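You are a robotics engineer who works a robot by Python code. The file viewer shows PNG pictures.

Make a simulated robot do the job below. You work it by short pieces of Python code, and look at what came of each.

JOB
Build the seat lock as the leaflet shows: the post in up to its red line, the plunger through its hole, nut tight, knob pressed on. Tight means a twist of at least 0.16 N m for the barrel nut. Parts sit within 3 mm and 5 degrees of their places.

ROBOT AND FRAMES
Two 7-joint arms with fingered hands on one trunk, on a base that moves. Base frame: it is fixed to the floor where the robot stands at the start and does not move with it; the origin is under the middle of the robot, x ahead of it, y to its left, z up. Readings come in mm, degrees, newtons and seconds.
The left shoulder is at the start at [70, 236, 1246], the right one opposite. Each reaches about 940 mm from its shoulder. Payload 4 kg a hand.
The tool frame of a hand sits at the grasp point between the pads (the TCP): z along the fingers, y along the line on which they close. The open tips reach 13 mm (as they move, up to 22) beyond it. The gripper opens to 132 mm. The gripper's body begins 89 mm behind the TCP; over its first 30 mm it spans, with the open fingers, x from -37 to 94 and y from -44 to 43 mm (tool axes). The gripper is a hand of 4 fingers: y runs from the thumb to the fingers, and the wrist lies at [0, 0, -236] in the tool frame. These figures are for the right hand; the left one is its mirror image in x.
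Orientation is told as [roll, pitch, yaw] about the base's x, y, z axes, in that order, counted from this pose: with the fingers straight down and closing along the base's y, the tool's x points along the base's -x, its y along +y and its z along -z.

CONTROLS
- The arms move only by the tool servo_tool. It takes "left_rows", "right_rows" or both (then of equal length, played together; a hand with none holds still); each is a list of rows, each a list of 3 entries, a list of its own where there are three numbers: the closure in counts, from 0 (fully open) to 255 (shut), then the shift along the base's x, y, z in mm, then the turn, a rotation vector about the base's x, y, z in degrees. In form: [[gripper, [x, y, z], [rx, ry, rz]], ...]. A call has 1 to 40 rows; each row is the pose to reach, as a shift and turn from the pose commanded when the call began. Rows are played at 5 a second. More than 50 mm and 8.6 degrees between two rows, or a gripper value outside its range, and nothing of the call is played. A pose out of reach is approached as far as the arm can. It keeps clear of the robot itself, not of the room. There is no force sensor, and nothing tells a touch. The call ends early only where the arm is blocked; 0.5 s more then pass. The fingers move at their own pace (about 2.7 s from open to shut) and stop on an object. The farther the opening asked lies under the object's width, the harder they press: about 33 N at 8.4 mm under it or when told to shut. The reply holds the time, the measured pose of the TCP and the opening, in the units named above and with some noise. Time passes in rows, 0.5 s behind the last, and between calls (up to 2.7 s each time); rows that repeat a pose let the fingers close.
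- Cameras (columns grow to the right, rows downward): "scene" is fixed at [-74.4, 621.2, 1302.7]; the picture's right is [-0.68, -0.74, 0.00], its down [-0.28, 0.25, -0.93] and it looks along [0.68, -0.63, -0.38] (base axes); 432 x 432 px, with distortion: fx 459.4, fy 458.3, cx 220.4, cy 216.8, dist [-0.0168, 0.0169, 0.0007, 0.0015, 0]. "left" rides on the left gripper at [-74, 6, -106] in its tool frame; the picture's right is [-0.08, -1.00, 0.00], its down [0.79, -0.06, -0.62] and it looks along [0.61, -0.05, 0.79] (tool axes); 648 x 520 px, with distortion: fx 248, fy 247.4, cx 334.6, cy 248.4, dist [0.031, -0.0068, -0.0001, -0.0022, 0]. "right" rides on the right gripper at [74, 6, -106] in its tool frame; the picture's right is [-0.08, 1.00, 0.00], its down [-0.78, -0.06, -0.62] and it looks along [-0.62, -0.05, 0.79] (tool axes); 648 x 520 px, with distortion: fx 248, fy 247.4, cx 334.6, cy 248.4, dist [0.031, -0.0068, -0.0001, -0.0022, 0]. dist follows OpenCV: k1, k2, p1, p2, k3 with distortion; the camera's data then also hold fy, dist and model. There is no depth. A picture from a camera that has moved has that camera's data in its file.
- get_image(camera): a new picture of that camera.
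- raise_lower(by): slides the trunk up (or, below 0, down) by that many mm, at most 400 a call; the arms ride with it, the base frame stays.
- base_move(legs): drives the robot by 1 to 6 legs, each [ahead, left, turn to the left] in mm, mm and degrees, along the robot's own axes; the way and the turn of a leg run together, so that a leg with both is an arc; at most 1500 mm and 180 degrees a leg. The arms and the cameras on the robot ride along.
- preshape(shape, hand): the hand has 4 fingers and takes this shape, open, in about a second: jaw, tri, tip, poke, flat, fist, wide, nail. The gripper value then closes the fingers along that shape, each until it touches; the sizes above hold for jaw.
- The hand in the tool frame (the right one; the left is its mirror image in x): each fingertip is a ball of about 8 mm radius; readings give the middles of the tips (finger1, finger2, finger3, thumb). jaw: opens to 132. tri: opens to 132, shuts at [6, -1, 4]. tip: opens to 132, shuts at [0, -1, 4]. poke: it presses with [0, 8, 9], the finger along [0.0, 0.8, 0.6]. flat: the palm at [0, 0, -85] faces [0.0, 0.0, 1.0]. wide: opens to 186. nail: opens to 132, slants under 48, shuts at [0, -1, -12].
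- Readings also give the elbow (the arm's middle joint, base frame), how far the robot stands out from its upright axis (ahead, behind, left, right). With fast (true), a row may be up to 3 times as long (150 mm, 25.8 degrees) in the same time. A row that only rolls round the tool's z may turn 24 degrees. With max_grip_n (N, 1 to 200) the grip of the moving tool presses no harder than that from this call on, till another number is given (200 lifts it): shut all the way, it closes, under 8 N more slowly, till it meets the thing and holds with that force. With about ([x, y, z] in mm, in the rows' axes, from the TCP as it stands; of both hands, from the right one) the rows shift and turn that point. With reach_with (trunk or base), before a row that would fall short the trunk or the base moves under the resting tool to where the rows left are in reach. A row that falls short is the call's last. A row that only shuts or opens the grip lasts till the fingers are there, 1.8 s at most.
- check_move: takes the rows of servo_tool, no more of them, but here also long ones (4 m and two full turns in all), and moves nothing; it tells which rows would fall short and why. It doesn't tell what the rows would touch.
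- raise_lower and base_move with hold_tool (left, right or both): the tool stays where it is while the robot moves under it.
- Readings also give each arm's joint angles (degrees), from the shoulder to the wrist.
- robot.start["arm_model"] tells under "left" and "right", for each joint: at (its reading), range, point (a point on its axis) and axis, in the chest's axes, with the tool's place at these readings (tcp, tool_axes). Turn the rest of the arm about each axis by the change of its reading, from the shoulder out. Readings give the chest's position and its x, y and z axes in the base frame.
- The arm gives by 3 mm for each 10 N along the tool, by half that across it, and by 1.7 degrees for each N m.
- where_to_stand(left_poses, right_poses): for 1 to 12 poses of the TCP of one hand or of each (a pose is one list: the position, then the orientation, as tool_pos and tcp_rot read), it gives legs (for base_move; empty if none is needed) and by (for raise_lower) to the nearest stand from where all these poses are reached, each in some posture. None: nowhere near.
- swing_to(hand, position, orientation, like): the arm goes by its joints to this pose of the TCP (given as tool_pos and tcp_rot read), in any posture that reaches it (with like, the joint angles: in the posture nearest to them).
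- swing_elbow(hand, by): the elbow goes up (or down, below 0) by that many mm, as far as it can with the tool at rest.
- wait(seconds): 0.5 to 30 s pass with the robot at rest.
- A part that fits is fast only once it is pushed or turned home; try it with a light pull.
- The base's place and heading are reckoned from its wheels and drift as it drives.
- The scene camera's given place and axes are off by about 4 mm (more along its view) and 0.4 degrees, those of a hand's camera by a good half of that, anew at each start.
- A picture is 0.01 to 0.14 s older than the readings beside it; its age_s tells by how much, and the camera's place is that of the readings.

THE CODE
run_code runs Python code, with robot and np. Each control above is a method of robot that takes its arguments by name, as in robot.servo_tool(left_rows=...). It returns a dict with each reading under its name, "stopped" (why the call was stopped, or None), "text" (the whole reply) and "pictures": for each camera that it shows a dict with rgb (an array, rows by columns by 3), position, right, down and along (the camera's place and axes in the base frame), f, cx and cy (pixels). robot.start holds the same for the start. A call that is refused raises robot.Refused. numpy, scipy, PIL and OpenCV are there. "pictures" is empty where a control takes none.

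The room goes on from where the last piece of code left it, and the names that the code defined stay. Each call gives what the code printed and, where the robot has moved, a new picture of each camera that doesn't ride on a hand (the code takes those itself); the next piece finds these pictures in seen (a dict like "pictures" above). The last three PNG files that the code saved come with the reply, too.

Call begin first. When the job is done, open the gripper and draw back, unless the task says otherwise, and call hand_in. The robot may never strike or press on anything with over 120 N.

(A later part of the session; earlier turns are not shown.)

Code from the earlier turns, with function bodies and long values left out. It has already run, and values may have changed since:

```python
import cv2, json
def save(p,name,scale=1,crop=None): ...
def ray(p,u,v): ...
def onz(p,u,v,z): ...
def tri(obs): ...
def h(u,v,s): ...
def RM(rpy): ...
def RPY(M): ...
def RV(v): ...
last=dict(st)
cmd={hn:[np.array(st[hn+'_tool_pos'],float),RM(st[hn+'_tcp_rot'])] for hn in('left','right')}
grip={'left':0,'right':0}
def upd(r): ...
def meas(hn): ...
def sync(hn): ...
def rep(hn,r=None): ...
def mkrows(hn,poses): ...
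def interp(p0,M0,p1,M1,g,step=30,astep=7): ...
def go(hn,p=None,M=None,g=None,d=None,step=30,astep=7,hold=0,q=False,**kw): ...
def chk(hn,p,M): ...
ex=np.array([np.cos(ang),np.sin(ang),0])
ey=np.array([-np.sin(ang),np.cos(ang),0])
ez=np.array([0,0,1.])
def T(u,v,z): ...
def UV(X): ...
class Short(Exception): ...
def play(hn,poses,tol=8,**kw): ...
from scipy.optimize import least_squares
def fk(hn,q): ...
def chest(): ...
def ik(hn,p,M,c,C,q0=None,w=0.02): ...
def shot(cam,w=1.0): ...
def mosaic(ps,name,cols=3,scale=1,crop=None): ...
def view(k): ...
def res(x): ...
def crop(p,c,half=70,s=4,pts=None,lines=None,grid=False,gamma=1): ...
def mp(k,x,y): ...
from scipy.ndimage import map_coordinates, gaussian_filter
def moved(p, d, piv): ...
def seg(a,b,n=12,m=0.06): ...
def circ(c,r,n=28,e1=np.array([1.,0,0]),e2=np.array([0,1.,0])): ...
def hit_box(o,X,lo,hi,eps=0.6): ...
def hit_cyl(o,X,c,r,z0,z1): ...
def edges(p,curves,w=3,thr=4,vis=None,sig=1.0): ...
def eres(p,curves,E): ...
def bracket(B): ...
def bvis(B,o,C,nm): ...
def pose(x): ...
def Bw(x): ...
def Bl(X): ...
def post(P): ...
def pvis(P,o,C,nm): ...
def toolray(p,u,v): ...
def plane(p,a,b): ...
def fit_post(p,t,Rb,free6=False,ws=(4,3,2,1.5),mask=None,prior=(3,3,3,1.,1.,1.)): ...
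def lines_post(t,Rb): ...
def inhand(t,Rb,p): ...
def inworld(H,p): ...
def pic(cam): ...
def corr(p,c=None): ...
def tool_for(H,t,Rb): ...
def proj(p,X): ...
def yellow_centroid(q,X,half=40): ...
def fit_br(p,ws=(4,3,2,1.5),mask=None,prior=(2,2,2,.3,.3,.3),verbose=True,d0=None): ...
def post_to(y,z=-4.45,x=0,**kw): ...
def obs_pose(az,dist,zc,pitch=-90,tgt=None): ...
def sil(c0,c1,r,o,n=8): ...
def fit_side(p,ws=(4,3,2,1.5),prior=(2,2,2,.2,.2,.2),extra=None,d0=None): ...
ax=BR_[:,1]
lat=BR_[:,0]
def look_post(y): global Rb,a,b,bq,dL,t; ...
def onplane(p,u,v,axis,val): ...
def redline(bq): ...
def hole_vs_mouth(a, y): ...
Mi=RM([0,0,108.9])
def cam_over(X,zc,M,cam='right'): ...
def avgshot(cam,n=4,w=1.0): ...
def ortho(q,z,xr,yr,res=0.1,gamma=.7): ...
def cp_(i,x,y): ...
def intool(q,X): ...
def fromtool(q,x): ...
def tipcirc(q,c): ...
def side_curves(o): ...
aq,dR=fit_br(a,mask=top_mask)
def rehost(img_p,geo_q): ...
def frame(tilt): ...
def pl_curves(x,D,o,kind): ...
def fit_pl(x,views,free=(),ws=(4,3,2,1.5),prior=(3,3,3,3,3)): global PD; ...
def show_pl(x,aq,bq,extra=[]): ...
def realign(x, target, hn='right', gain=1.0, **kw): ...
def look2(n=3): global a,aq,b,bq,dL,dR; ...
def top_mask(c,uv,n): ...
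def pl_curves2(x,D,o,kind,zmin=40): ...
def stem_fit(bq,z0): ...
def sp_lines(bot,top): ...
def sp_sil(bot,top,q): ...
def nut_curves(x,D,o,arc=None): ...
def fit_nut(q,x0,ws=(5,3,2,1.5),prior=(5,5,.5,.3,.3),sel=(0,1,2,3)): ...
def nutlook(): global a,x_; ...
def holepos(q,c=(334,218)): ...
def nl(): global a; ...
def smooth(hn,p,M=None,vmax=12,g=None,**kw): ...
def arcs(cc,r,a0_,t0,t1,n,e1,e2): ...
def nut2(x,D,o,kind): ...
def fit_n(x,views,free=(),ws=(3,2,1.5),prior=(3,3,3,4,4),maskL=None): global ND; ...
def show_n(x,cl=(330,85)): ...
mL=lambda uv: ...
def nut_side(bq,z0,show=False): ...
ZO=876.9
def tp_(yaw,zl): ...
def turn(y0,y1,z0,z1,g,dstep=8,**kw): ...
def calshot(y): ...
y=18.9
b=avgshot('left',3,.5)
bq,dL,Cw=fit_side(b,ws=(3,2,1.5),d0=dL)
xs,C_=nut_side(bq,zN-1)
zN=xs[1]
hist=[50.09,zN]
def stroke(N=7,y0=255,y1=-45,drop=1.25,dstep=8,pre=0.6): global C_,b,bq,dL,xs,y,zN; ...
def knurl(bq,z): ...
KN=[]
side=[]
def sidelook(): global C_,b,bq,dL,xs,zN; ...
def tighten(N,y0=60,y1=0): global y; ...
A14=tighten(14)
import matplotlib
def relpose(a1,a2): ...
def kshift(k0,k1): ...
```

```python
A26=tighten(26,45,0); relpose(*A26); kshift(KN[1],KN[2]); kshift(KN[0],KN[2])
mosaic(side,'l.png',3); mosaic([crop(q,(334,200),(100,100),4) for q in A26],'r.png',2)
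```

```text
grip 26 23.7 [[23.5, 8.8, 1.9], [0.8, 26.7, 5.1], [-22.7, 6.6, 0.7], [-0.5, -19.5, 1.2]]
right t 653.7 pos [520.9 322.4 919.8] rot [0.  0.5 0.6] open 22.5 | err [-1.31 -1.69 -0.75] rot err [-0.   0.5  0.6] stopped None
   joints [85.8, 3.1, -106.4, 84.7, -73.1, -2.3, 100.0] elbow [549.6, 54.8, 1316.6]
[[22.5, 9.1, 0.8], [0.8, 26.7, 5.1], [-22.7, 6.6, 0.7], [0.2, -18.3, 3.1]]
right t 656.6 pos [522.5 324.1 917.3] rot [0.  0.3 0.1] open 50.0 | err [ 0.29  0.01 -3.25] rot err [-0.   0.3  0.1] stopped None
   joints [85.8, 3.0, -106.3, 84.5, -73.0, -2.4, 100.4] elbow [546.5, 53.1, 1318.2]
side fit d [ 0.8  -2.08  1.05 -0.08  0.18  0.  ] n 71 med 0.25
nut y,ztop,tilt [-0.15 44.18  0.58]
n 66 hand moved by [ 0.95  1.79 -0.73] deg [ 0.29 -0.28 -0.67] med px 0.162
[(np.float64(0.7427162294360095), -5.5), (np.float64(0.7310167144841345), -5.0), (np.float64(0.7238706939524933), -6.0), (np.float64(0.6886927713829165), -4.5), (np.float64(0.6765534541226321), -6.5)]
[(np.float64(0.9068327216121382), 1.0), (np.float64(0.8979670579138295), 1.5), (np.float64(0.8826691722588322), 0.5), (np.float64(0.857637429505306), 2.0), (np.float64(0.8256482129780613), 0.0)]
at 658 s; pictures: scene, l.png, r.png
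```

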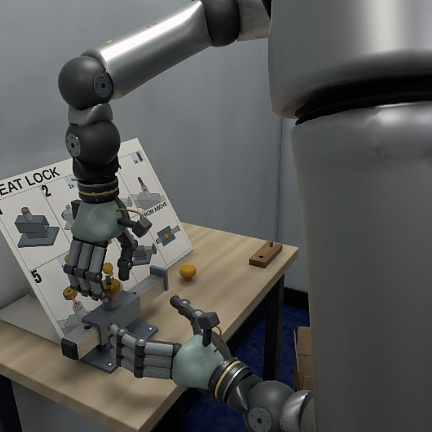

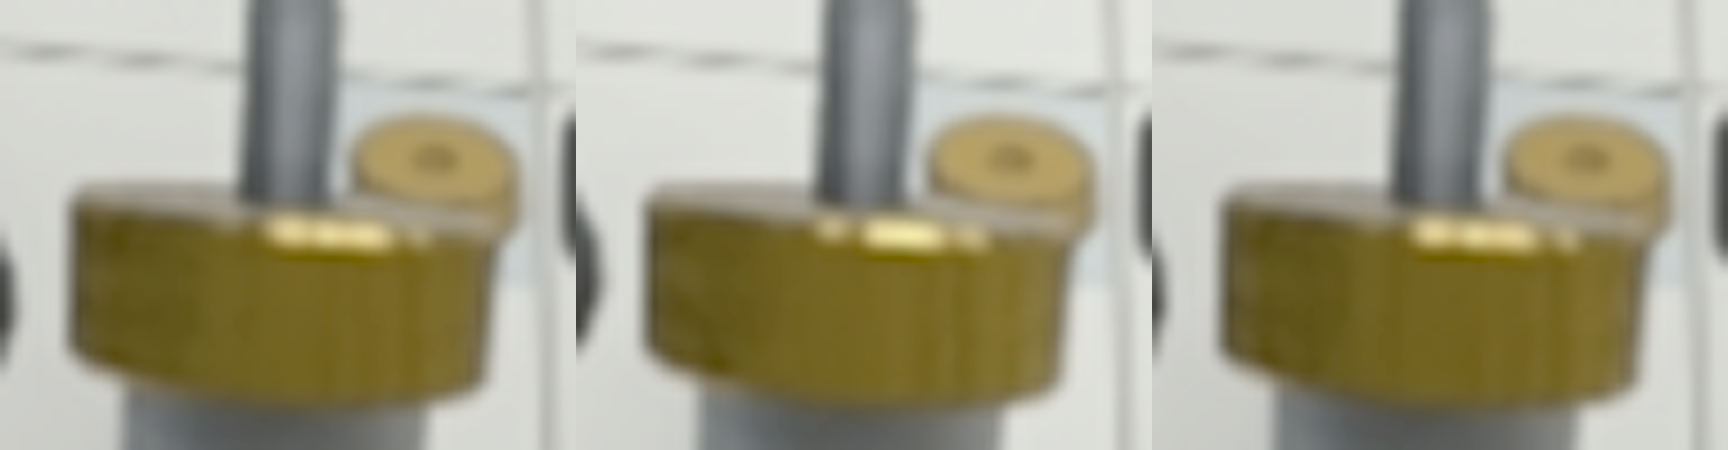

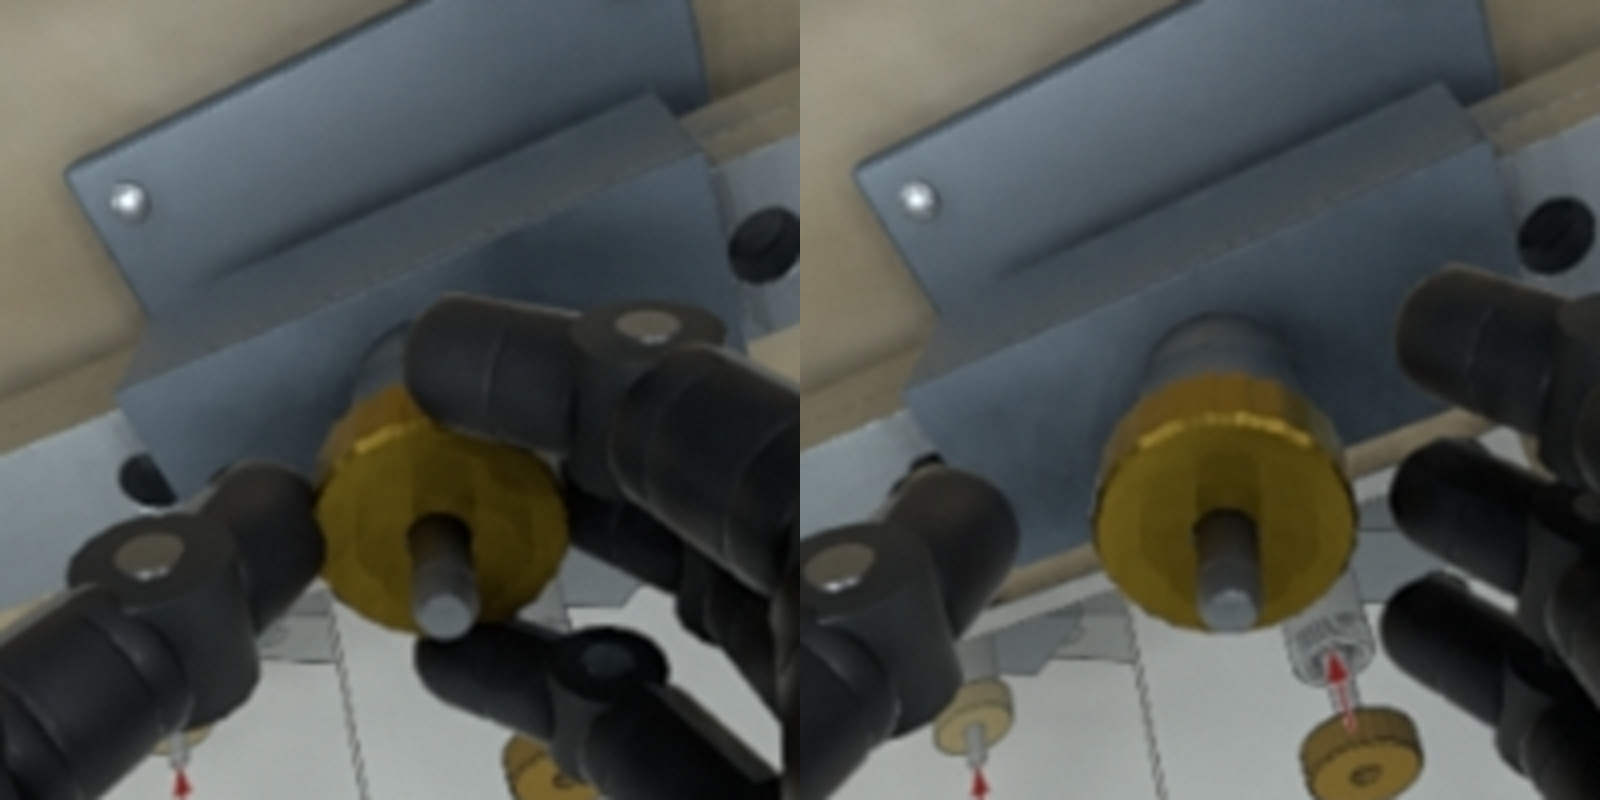

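```python
go('right',*tp_(18.9,105),step=10,q=True); turn(18.9,108.9,105,105,140); y=108.9
KP=T(607.5,-97.2,831)
KV=[]
for off,dz in((25,80),(-35,60),(0,35)):
    go('right',KP+off*ey+[1,0,dz+2],Mi,step=20); KV.append(avgshot('right',3))
    if off==25: b=avgshot('left',4,0); bq,dL,Cw=fit_side(b,ws=(3,2,1.5),d0=dL)
mosaic([crop(q,proj(q,KP-[0,0,8])[0],50,5,lines=[circ(KP,15),circ(KP-[0,0,8],18.5)]) for q in KV],'r.png',3)
save(crop(bq,proj(bq,KP-[0,0,15])[0],(45,35),12,grid=True,lines=[circ(KP,15),circ(KP-[0,0,30.5],8)]),'l.png')
```

```text
right t 666.0 pos [600.1 122.9 912.1] rot [ -0.1   0.3 108.6] open 59.0 | err [-0.35  0.7  -0.9 ] rot err [-0.25 -0.19 -0.3 ] stopped None
   joints [99.2, 30.1, -126.9, 104.3, -57.0, 0.1, -18.1] elbow [565.9, -114.8, 1380.7]
side fit d [ 0.73 -2.09  1.23 -0.1   0.13  0.  ] n 73 med 0.28
right t 668.4 pos [619.7  64.7 890.9] rot [ -0.1   0.3 108.6] open 59.0 | err [ 0.41 -0.54 -2.1 ] rot err [-0.25 -0.19 -0.3 ] stopped None
   joints [93.4, 39.8, -122.9, 102.3, -59.6, -3.8, -29.0] elbow [556.0, -168.5, 1352.6]
right t 670.5 pos [607.2  97.8 865.4] rot [ -0.1   0.3 108.6] open 59.0 | err [-1.1  -0.67 -2.6 ] rot err [-0.25 -0.19 -0.3 ] stopped None
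   joints [89.4, 34.3, -121.9, 99.3, -58.4, -5.6, -26.1] elbow [566.1, -135.9, 1331.4]
at 671 s; pictures: scene, r.png, l.png
```

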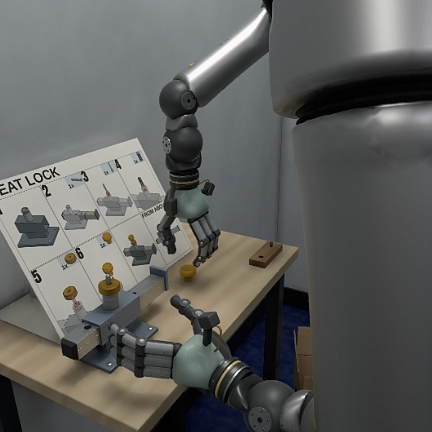

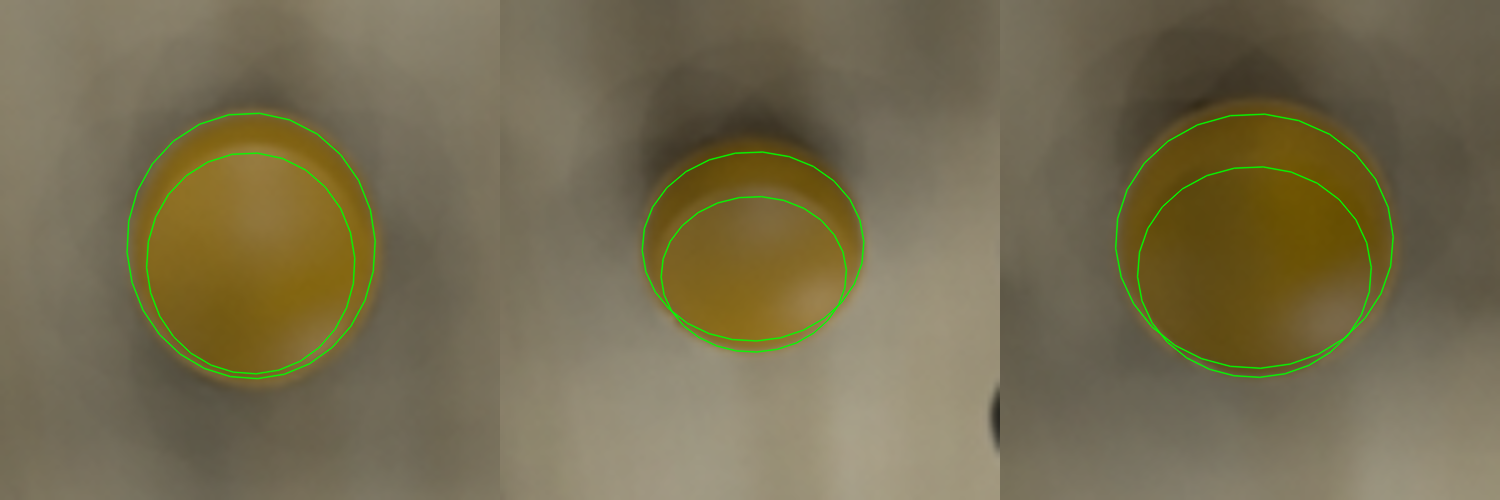

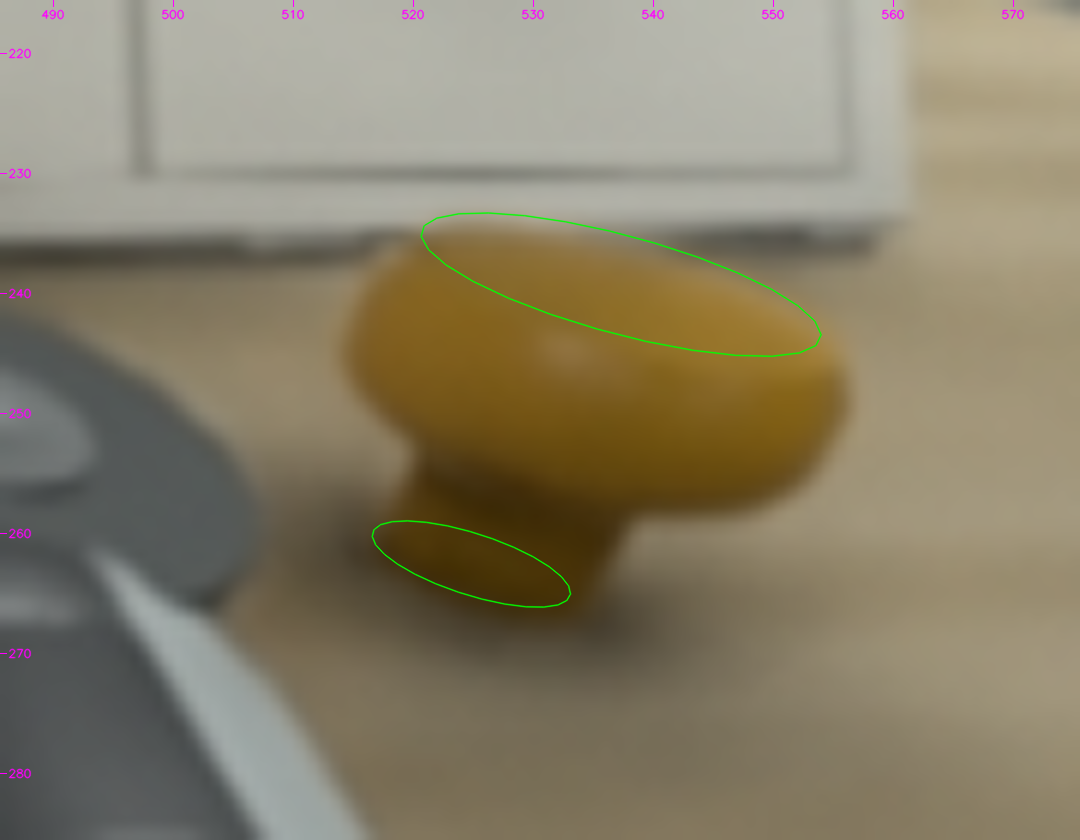

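```python
KP=T(607.0,-97.3,830.4)
pg=KP-Mi@np.array([0,1.5,0])+[0.9,0.3,0]; pg[2]=828.4
go('right',pg+[0,0,12],g=150,step=8,q=True); go('right',pg,step=3)
a=avgshot('right',3)
KD=dict(Rt=16,R=19,z1=3.5,z2=11,Rb=15.5,z3=15.5,rn=8,H=30)
def knob_out(c,F,q):
    # outline by convex hull of projected rings
    return [circ(c-F[:,2]*z,r,40,F[:,0],F[:,1]) for z,r in((0,KD['Rt']),(KD['z1'],KD['R']),(KD['z2'],KD['R']),(KD['z3'],KD['Rb']))]
print(intool(a,KP))
ideal=fromtool(a,[0,1.5,-3.3])
mosaic([crop(a,(336,228),(65,50),6,gamma=.7,grid=True),crop(a,(336,228),(65,50),6,gamma=.7,lines=knob_out(ideal,np.eye(3),a))],'r.png',2)
```

```text
right t 673.9 pos [608.  99. 827.] rot [ -0.1   0.3 108.6] open 54.4 | err [-1.17 -0.   -1.4 ] rot err [-0.25 -0.19 -0.3 ] stopped None
   joints [84.9, 32.3, -122.8, 94.3, -55.0, -7.0, -28.6] elbow [561.2, -124.1, 1306.3]
[ 0.07  1.44 -2.51]
at 675 s; pictures: scene, r.png
```

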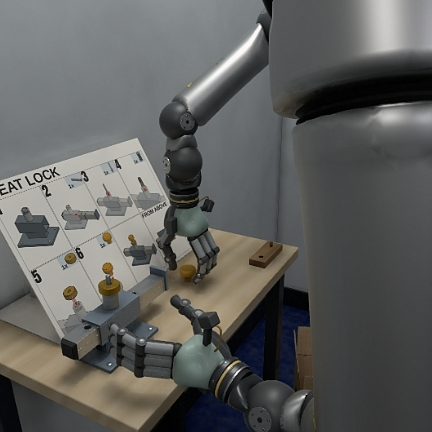

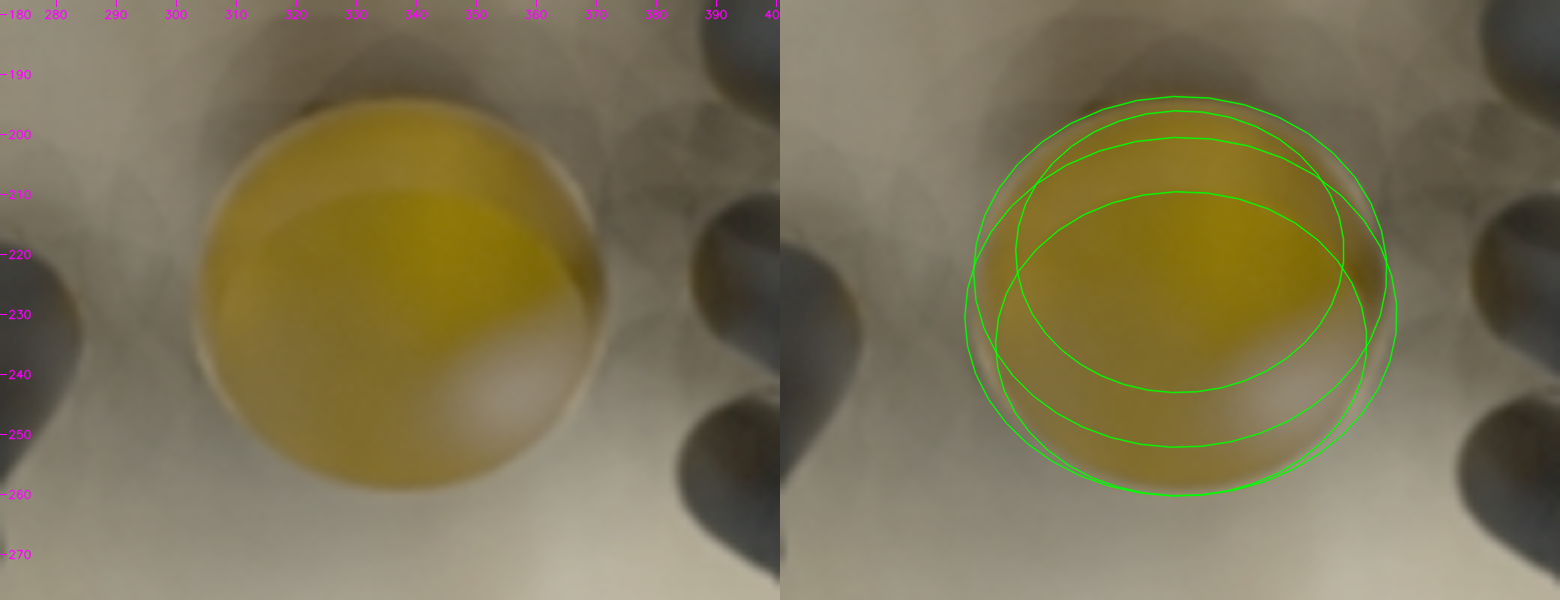

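```python
go('right',d=[0,0,-1.0],q=True); ims=[]
def kl():
    global a
    a=avgshot('right',2,0.5); c=yellow_centroid(a,fromtool(a,[0,1.5,3]),45); print(last['time_s'],last['right_opening'],c,last['right_fingertips']); ims.append(crop(a,(336,228),(60,50),4,gamma=.7,grid=True))
kl()
go('right',g=172,hold=3,q=True,max_grip_n=6); kl()
go('right',g=205,hold=7,q=True,max_grip_n=6); kl()
go('right',d=[0,0,5],step=1.2,q=True); kl()
upd(robot.wait(seconds=2)); kl()
mosaic(ims,'r.png',3)
```

```text
675.8 54.4 [335.38 224.08] [[23.2, 35.1, 5.1], [-0.4, 35.0, 4.8], [-23.6, 34.6, 4.6], [-0.4, -37.4, 3.0]]
677.7 43.1 [335.2  223.81] [[22.9, 29.8, 4.9], [-0.3, 29.2, 4.8], [-23.5, 29.8, 4.3], [0.4, -30.9, 4.0]]
680.6 30.7 [332.4 224.9] [[23.3, 18.8, 4.2], [-0.6, 25.0, 5.7], [-22.5, 20.3, 4.5], [0.6, -25.2, 2.8]]
682.6 30.7 [332.43 224.92] [[23.3, 18.8, 4.2], [-0.6, 25.0, 5.7], [-22.5, 20.3, 4.5], [0.6, -25.2, 2.8]]
685.1 30.7 [332.37 224.98] [[23.3, 18.8, 4.2], [-0.6, 25.0, 5.7], [-22.5, 20.3, 4.5], [0.6, -25.2, 2.8]]
at 685 s; pictures: scene, r.png
```

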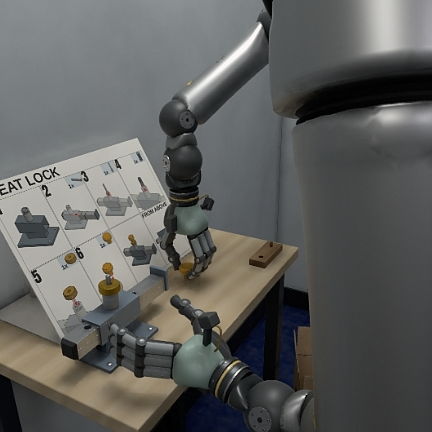

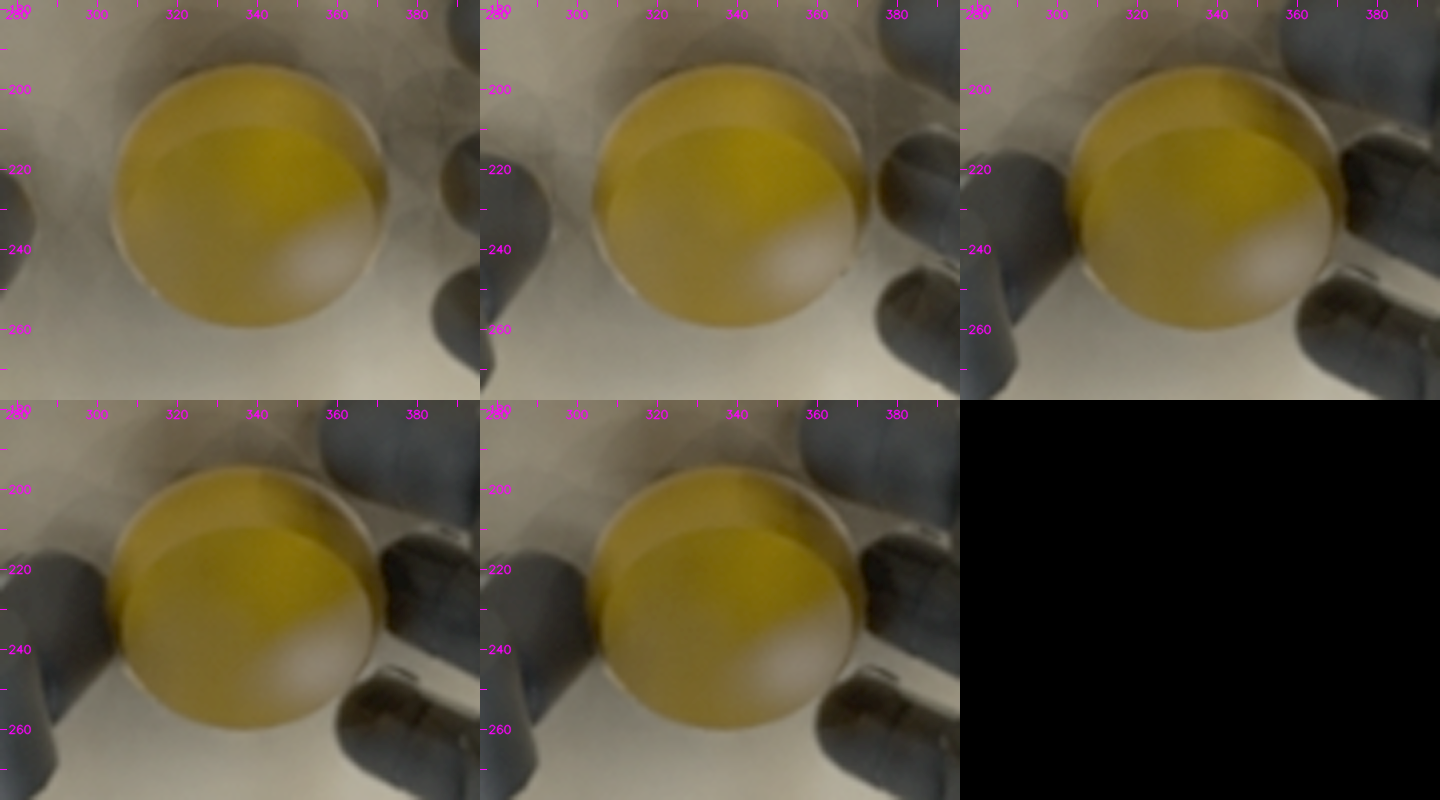

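```python
ims=[]
go('right',d=[0,0,-4.5],step=1.5,q=True)
go('right',g=222,hold=4,q=True,max_grip_n=7.5); kl()
go('right',g=222,hold=4,q=True,max_grip_n=11); kl()
go('right',g=222,hold=4,q=True,max_grip_n=16); kl()
go('right',d=[0,0,6],step=1.2,q=True); kl()
upd(robot.wait(seconds=2)); kl()
mosaic(ims,'r.png',3)
```

```text
687.7 28.9 [332.76 225.07] [[23.0, 16.8, 3.5], [0.1, 24.7, 5.1], [-22.9, 18.5, 4.1], [0.3, -23.8, 3.1]]
689.3 26.8 [333.51 225.02] [[23.5, 15.2, 3.2], [-0.5, 25.7, 5.2], [-22.3, 17.6, 4.2], [0.0, -22.9, 2.6]]
690.9 25.3 [334.03 226.04] [[23.4, 14.0, 3.5], [-0.5, 25.7, 5.2], [-23.4, 12.9, 3.0], [-0.1, -21.9, 2.5]]
692.7 25.3 [334.31 226.03] [[22.8, 14.2, 4.2], [-0.5, 25.7, 5.2], [-23.4, 12.9, 3.0], [-0.1, -21.9, 2.5]]
695.2 25.0 [334.   225.97] [[22.9, 13.6, 4.1], [-0.5, 25.7, 5.2], [-23.3, 12.8, 4.2], [-0.1, -21.9, 2.5]]
at 695 s; pictures: scene, r.png
```

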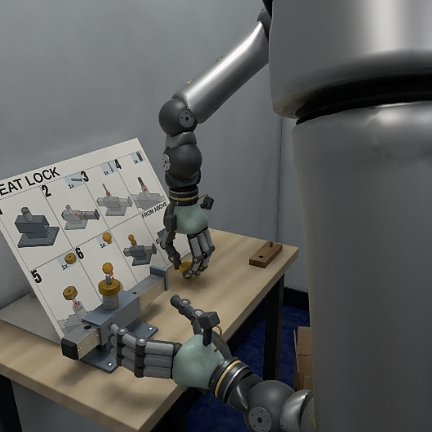

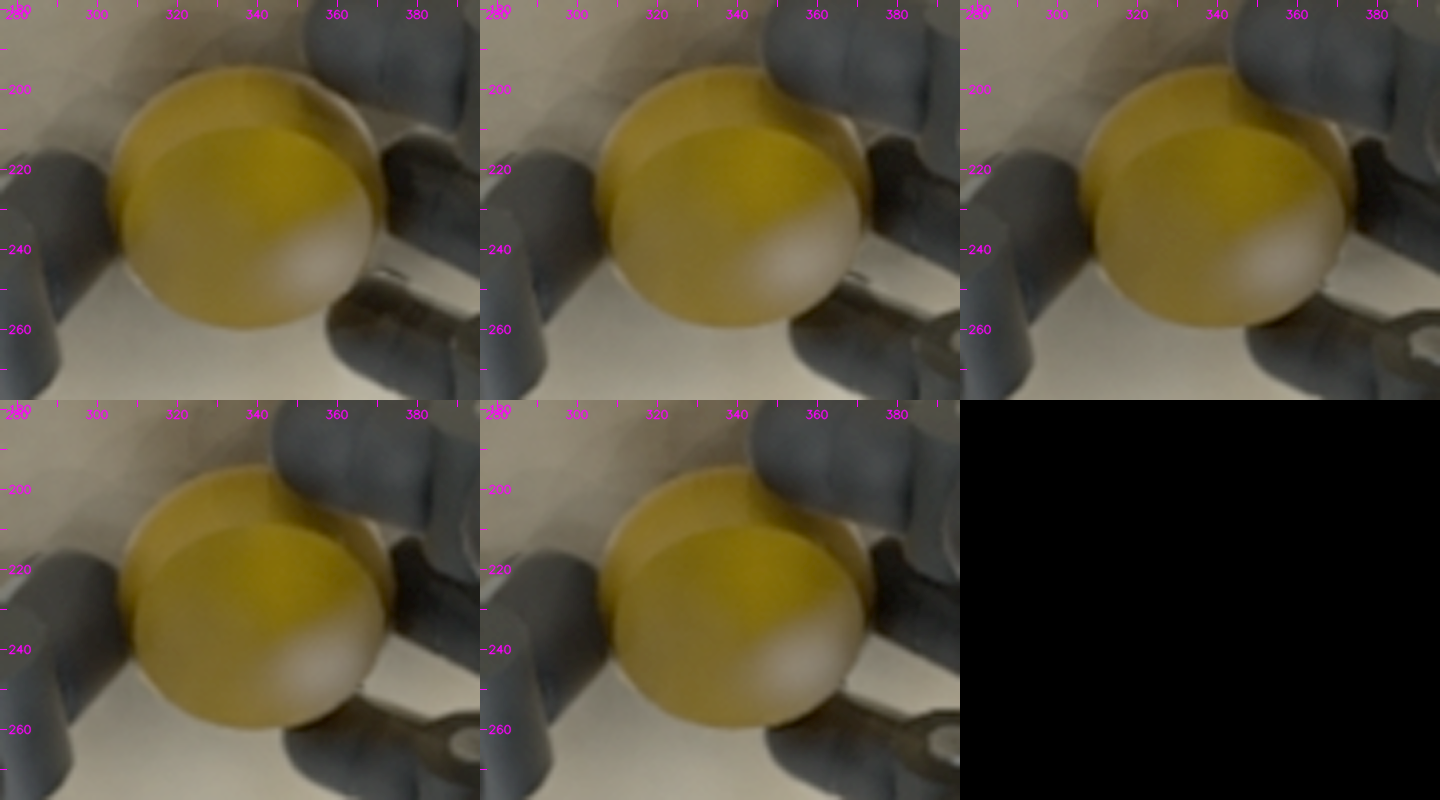

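```python
p=cmd['right'][0].copy(); p[2]=985; smooth('right',p,vmax=14)
GC=np.array([0,2.5,0]); p,M=tp_(108.9,103); smooth('right',p,M,vmax=16)
look2(3); K1=(aq,bq)
turn(108.9,18.9,103,103,grip['right'],dstep=5)
a=avgshot('right',3); b=avgshot('left',3,0); bq,dL,Cw=fit_side(b,ws=(3,2,1.5),d0=dL); aq,dR=fit_br(a,mask=lambda c,uv,n:np.full(len(c),n in('top','plate'))&(uv[:,1]<168)); K2=(aq,bq)
axl=[Bw(seg([0,0,0],[0,0,130]))]
mosaic([crop(k[1],(330,85),(50,70),7,grid=True,lines=axl,gamma=.75) for k in(K1,K2)],'l.png',2)
mosaic([crop(k[0],(336,205),(55,65),6,grid=True,lines=axl,gamma=.75) for k in(K1,K2)],'r.png',2)
```

```text
right t 699.0 pos [608.6  99.3 983.7] rot [ -0.1   0.3 108.6] open 24.2 | err [-0.57  0.3  -1.3 ] rot err [-0.25 -0.19 -0.3 ] stopped None
   joints [101.7, 38.5, -116.0, 109.0, -69.6, 2.5, -20.8] elbow [557.2, -159.6, 1398.0]
right t 704.3 pos [524.2 327.9 980.4] rot [ -0.1   0.4 108.6] open 24.0 | err [-0.37  1.    0.5 ] rot err [-0.35 -0.22 -0.3 ] stopped None
   joints [99.1, 1.2, -112.7, 90.0, -67.8, 9.0, -1.0] elbow [542.2, 63.4, 1398.0]
side fit d [ 0.36 -1.59  1.12 -0.07  0.13 -0.  ] n 72 med 0.27
bracket fit d [-1.06  0.61 -1.56 -0.04  0.04 -0.08] n 58 med 0.29
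side fit d [ 0.27 -1.68  1.19 -0.06  0.26 -0.  ] n 72 med 0.25
bracket fit d [-0.83  0.12  0.08 -0.22 -0.03 -0.02] n 32 med 0.14
at 711 s; pictures: scene, l.png, r.png
```

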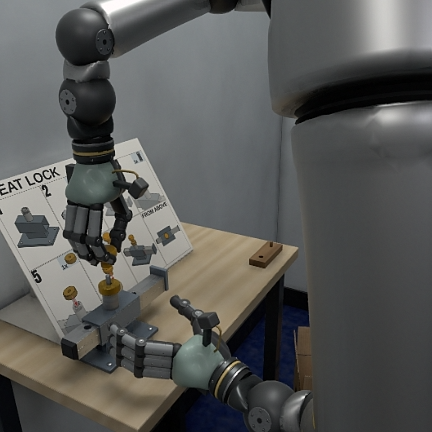

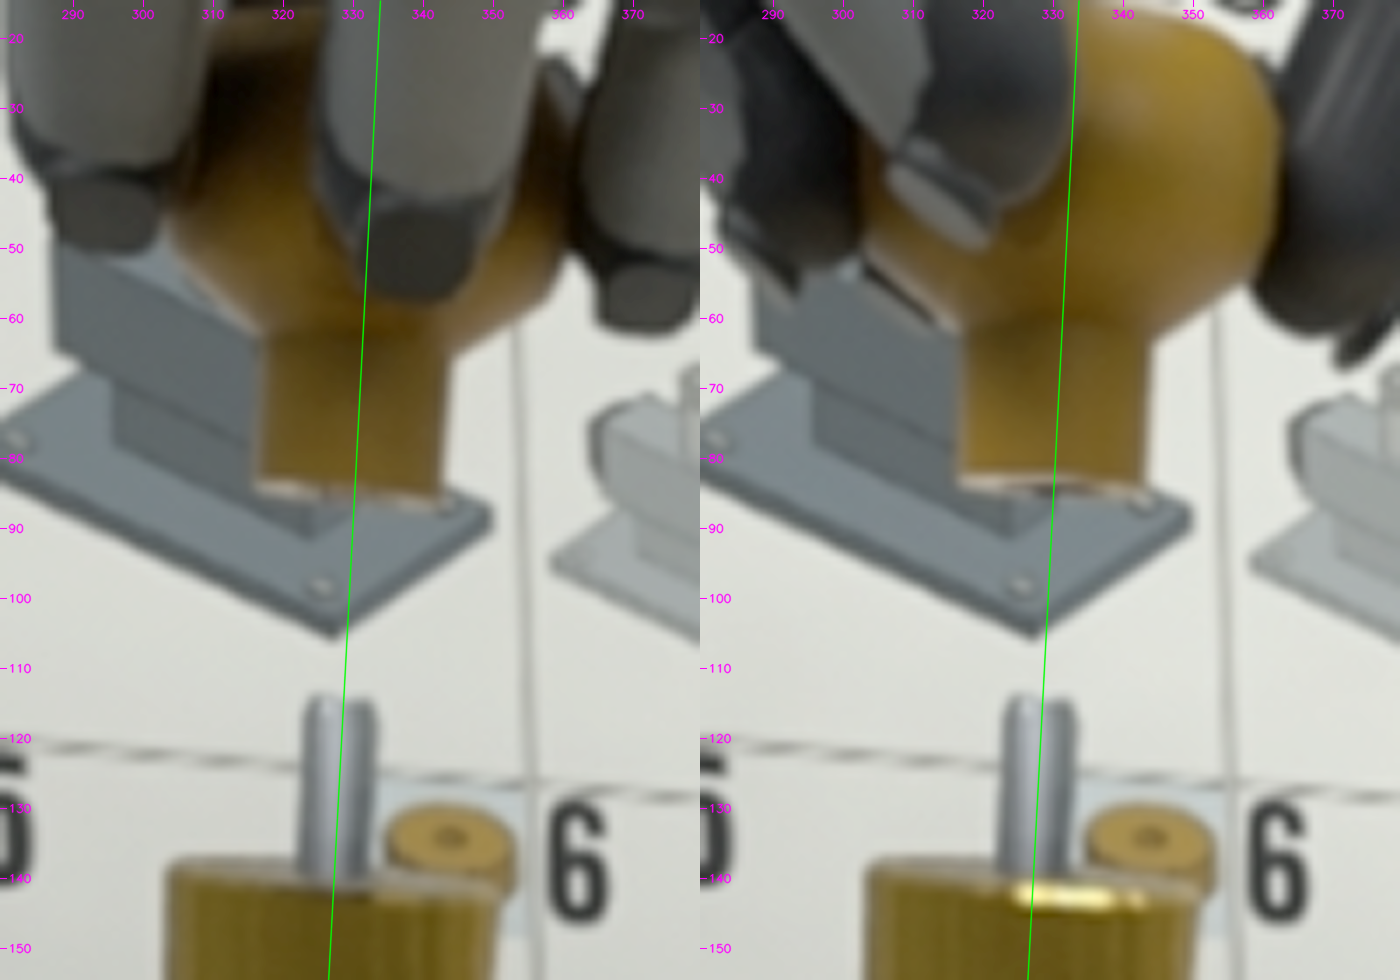

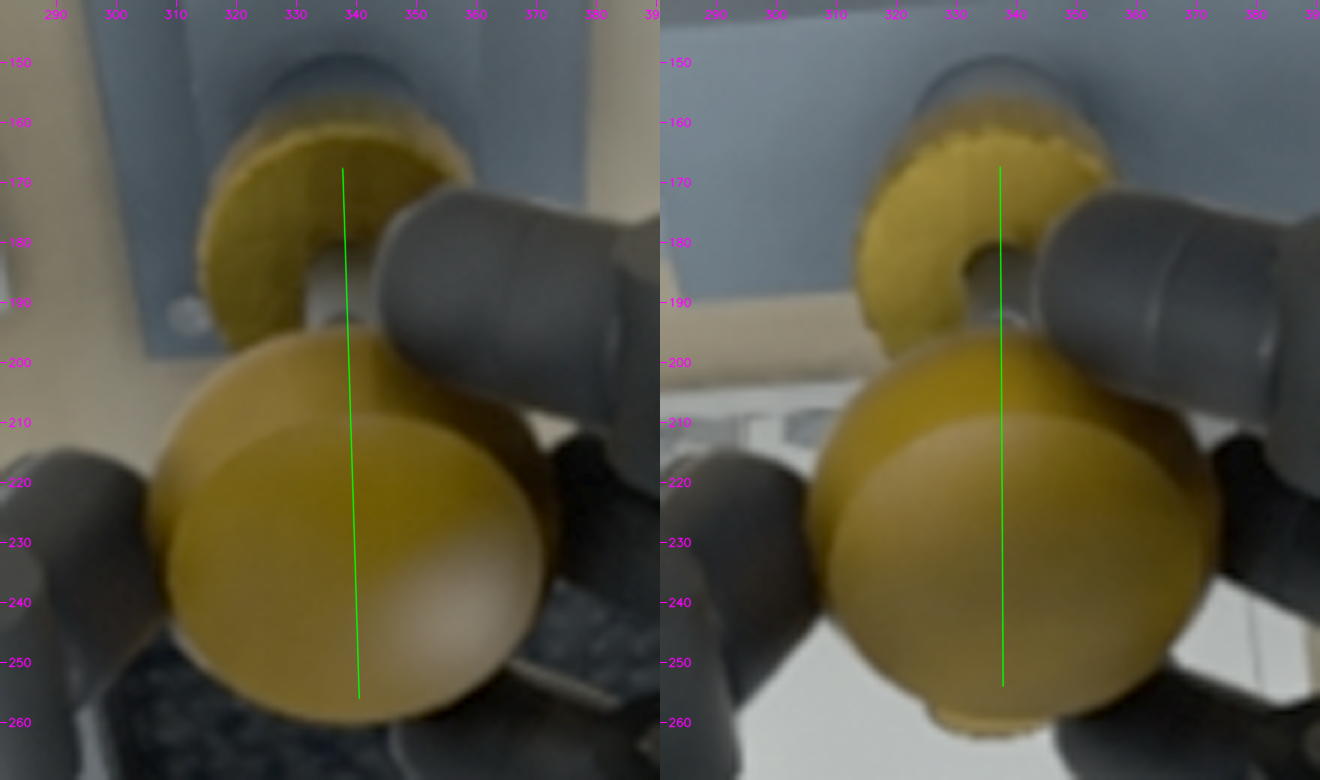

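```python
def neck_fit(bq,z0,zvis=None):
    o=Bl(bq['position'])
    def cur(x):
        c=np.array([0,x[0],x[1]]); F=RV([x[2],0,0]); e1,e2,up=F.T; a0_=np.arctan2(o[1],o[0])
        return [Bw(k) for k in sil(c+up*1,c+up*10,x[3],o,12)+[arcs(c,x[3]-.3,a0_,-65,65,14,e1,e2)]]
    x=np.array([0,z0,0.,8.7])
    for w in(3,2,1.5):
        E=edges(bq,cur(x),w,4); x=least_squares(lambda x:np.r_[eres(bq,cur(x),E)/.4,x[2]/5],x,loss='soft_l1').x
    print('neck y,zbottom,tilt,r',x); return x,cur(x)
zb=onplane(bq,329.7,84.3,0,0)[2]; print(zb)
neck_fit(K1[1],zb); xk,C_=neck_fit(bq,zb)
realign(np.r_[0,xk[0],xk[1],-1.8,0],[0.4,0.15,62.5],step=2.5,astep=0.5)
a=avgshot('right',3); b=avgshot('left',3,0); bq,dL,Cw=fit_side(b,ws=(3,2,1.5),d0=dL); xk,C_=neck_fit(bq,62.5)
mosaic([crop(bq,(330,105),(50,55),7,lines=axl+C_,gamma=.75),crop(a,(336,215),(50,55),7,gamma=.75,grid=True)],'l.png',2)
```

```text
77.23141101523584
neck y,zbottom,tilt,r [ 0.3  76.62  0.82  8.44]
neck y,zbottom,tilt,r [-0.14 77.59 -1.3   8.48]
right t 712.3 pos [521.4 323.5 963.9] rot [ 1.8  0.  18.7] open 23.6 | err [-2.17  0.16 -0.81] rot err [ 0.  -0.  -0.2] stopped None
   joints [94.3, 4.5, -109.2, 90.9, -69.3, 4.0, 86.6] elbow [547.5, 41.4, 1367.7]
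side fit d [ 0.1  -1.56  1.27 -0.1   0.25  0.  ] n 71 med 0.19
neck y,zbottom,tilt,r [-0.87 62.38  0.57  8.71]
at 713 s; pictures: scene, l.png
```

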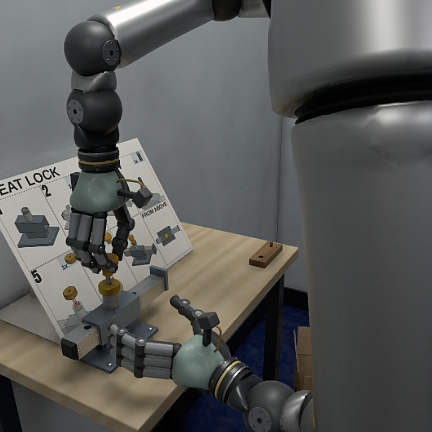

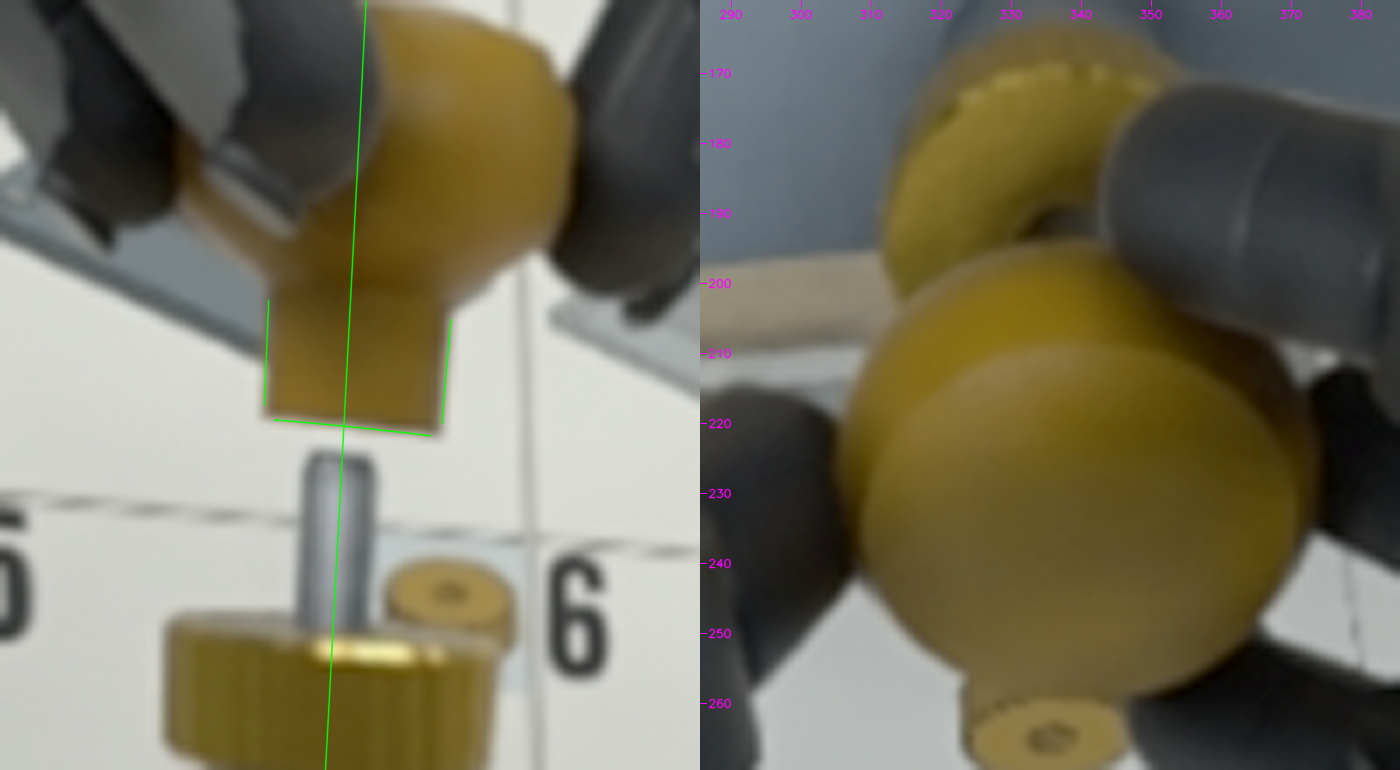

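```python
def nut_in_tool(a,ztool):
    # nut top centre in tool frame, with its height given; nut axis is world z
    tp,M=a['tcp']; a0_=np.arctan2(*(M@[1,0,0])[1::-1]); e1,e2=np.array([1.,0,0]),np.array([0,1.,0])
    def cur(x):
        c=tp+M@np.array([x[0],x[1],0]); c[2]=tp[2]-ztool
        return [arcs(c,16.3,a0_,-25,25,10,e1,e2),arcs(c-[0,0,1],17.15,a0_,55,100,10,e1,e2),arcs(c-[0,0,11.7],17.15,a0_,-20,50,14,e1,e2)]
    x=np.array([0,2.5])
    for w in(3,2,1.5):
        E=edges(a,cur(x),w,2.5); x=least_squares(lambda x:eres(a,cur(x),E)/.4,x,loss='soft_l1').x
    print('nut in tool xy',x); return cur(x)
off=26.5
ims=[]
for q,zb_ in((K1[0],76.9),(K2[0],77.4),(a,62.4)):
    q=corr(q); C=nut_in_tool(q,zb_+off-44.2); ims.append(crop(q,(336,185),(35,35),8,lines=C,gamma=.75))
mosaic(ims,'r.png',3)
```

```text
nut in tool xy [1.1  2.16]
nut in tool xy [0.92 1.89]
nut in tool xy [0.32 3.32]
at 713 s; pictures: r.png
```

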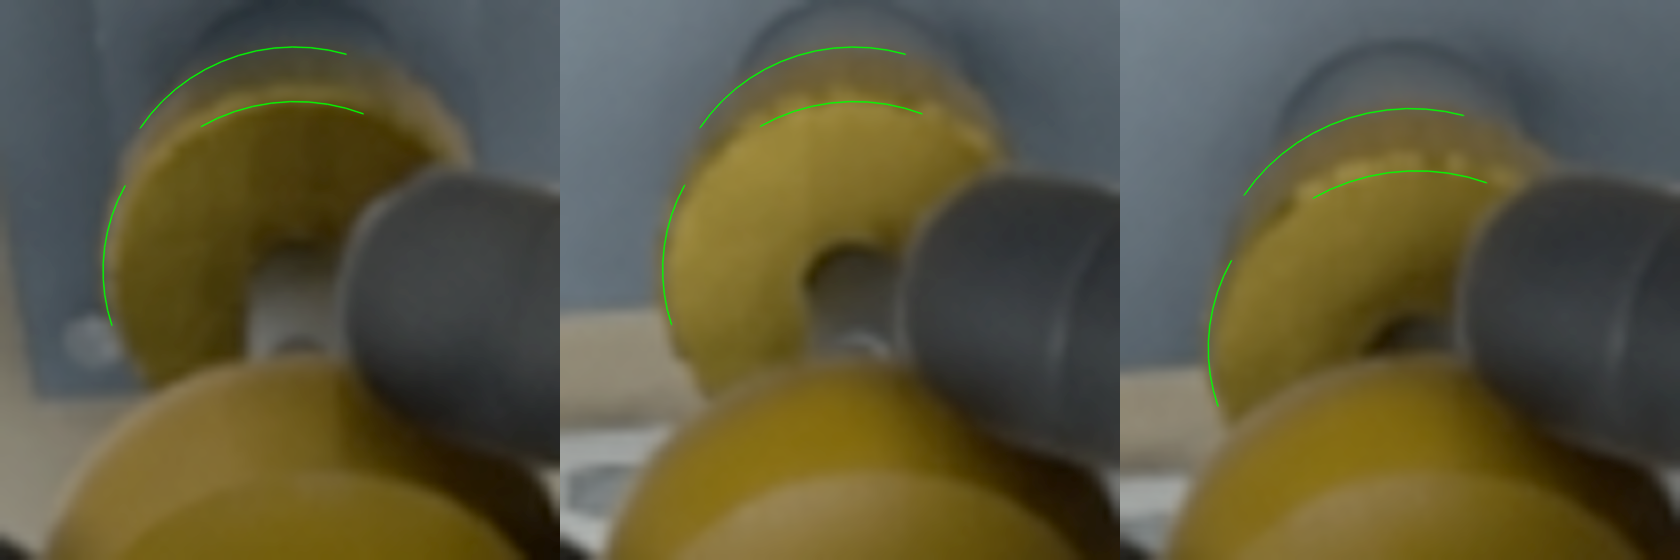

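```python
go('right',d=ax*1.0+lat*0.6+[0,0,-1],step=0.7)
def klook(z0):
    global a,b,bq,dL,xk,C_
    a=avgshot('right',3); b=avgshot('left',3,0); bq,dL,Cw=fit_side(b,ws=(3,2,1.5),d0=dL); xk,C_=neck_fit(bq,z0); nut_in_tool(a,xk[1]+off-44.2)
    return np.hstack([crop(bq,(330,110),(50,55),6,lines=axl+C_,gamma=.75),crop(a,(336,215),(50,55),6,gamma=.75,grid=True)])
save(klook(61.5),'l.png')
```

```text
right t 713.9 pos [524.5 323.5 962.8] rot [ 1.8  0.  18.7] open 23.6 | err [ 0.68 -0.98 -0.91] rot err [ 0.  -0.  -0.2] stopped None
   joints [94.2, 4.4, -109.3, 90.5, -69.2, 4.1, 86.4] elbow [552.2, 45.6, 1368.3]
side fit d [ 0.21 -1.58  1.23 -0.12  0.28  0.  ] n 72 med 0.2
neck y,zbottom,tilt,r [-0.2  61.47  0.5   8.66]
nut in tool xy [1.49 2.96]
at 715 s; pictures: scene, l.png
```

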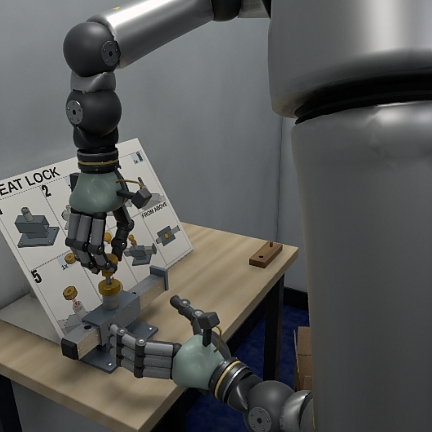

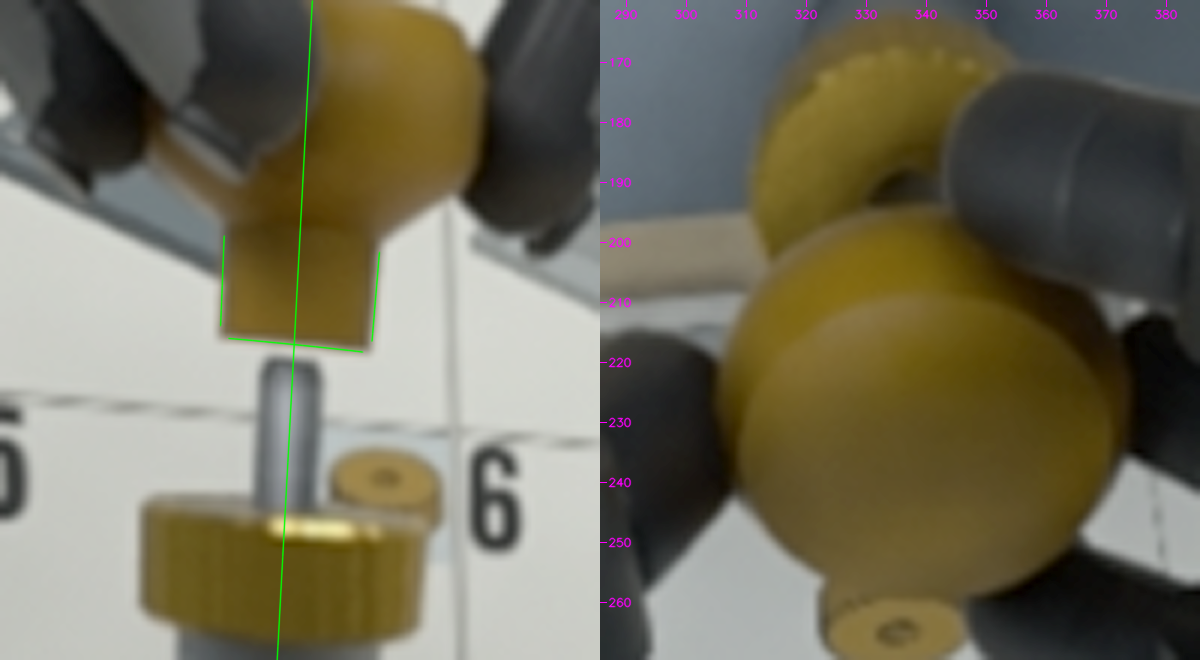

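```python
ims=[]; z_=xk[1]; zc0=cmd['right'][0][2]-z_
for dz,extra in((4.5,ax*0.25),(3.5,0*ax)):
    go('right',d=extra+[0,0,-dz],step=0.8); ims.append(klook(xk[1]-dz*0.8)); print('asked z',cmd['right'][0][2]-zc0,last['right_fingertips'])
    if xk[1]-(cmd['right'][0][2]-zc0)>2: break
save(np.vstack(ims),'l.png')
```

```text
right t 716.4 pos [522.4 324.5 957.9] rot [ 1.8  0.  18.7] open 23.6 | err [-1.34 -0.21 -1.31] rot err [ 0.  -0.  -0.2] stopped None
   joints [93.7, 4.1, -109.5, 90.2, -69.0, 3.7, 86.3] elbow [549.2, 46.0, 1362.6]
side fit d [ 0.25 -1.58  1.22 -0.12  0.29  0.  ] n 70 med 0.22
neck y,zbottom,tilt,r [ 0.76 56.75 -0.04  8.72]
nut in tool xy [0.78 1.83]
asked z 56.96562501150868 [[23.1, 13.9, 3.5], [-0.5, 25.7, 5.2], [-23.0, 12.7, 2.9], [-0.8, -21.9, 3.8]]
right t 718.7 pos [523.8 324.9 954.7] rot [ 1.8  0.  18.7] open 23.6 | err [ 0.06  0.19 -1.01] rot err [ 0.  -0.  -0.2] stopped None
   joints [93.4, 4.0, -109.7, 89.8, -68.8, 3.5, 86.0] elbow [549.6, 49.1, 1361.1]
side fit d [ 0.47 -1.68  1.14 -0.09  0.28  0.  ] n 70 med 0.24
neck y,zbottom,tilt,r [ 0.71 53.38  0.29  8.69]
nut in tool xy [1.33 1.92]
asked z 53.46562501150868 [[23.1, 13.9, 3.5], [-0.5, 25.7, 5.2], [-23.0, 12.7, 2.9], [-0.8, -21.9, 3.8]]
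at 720 s; pictures: scene, l.png
```

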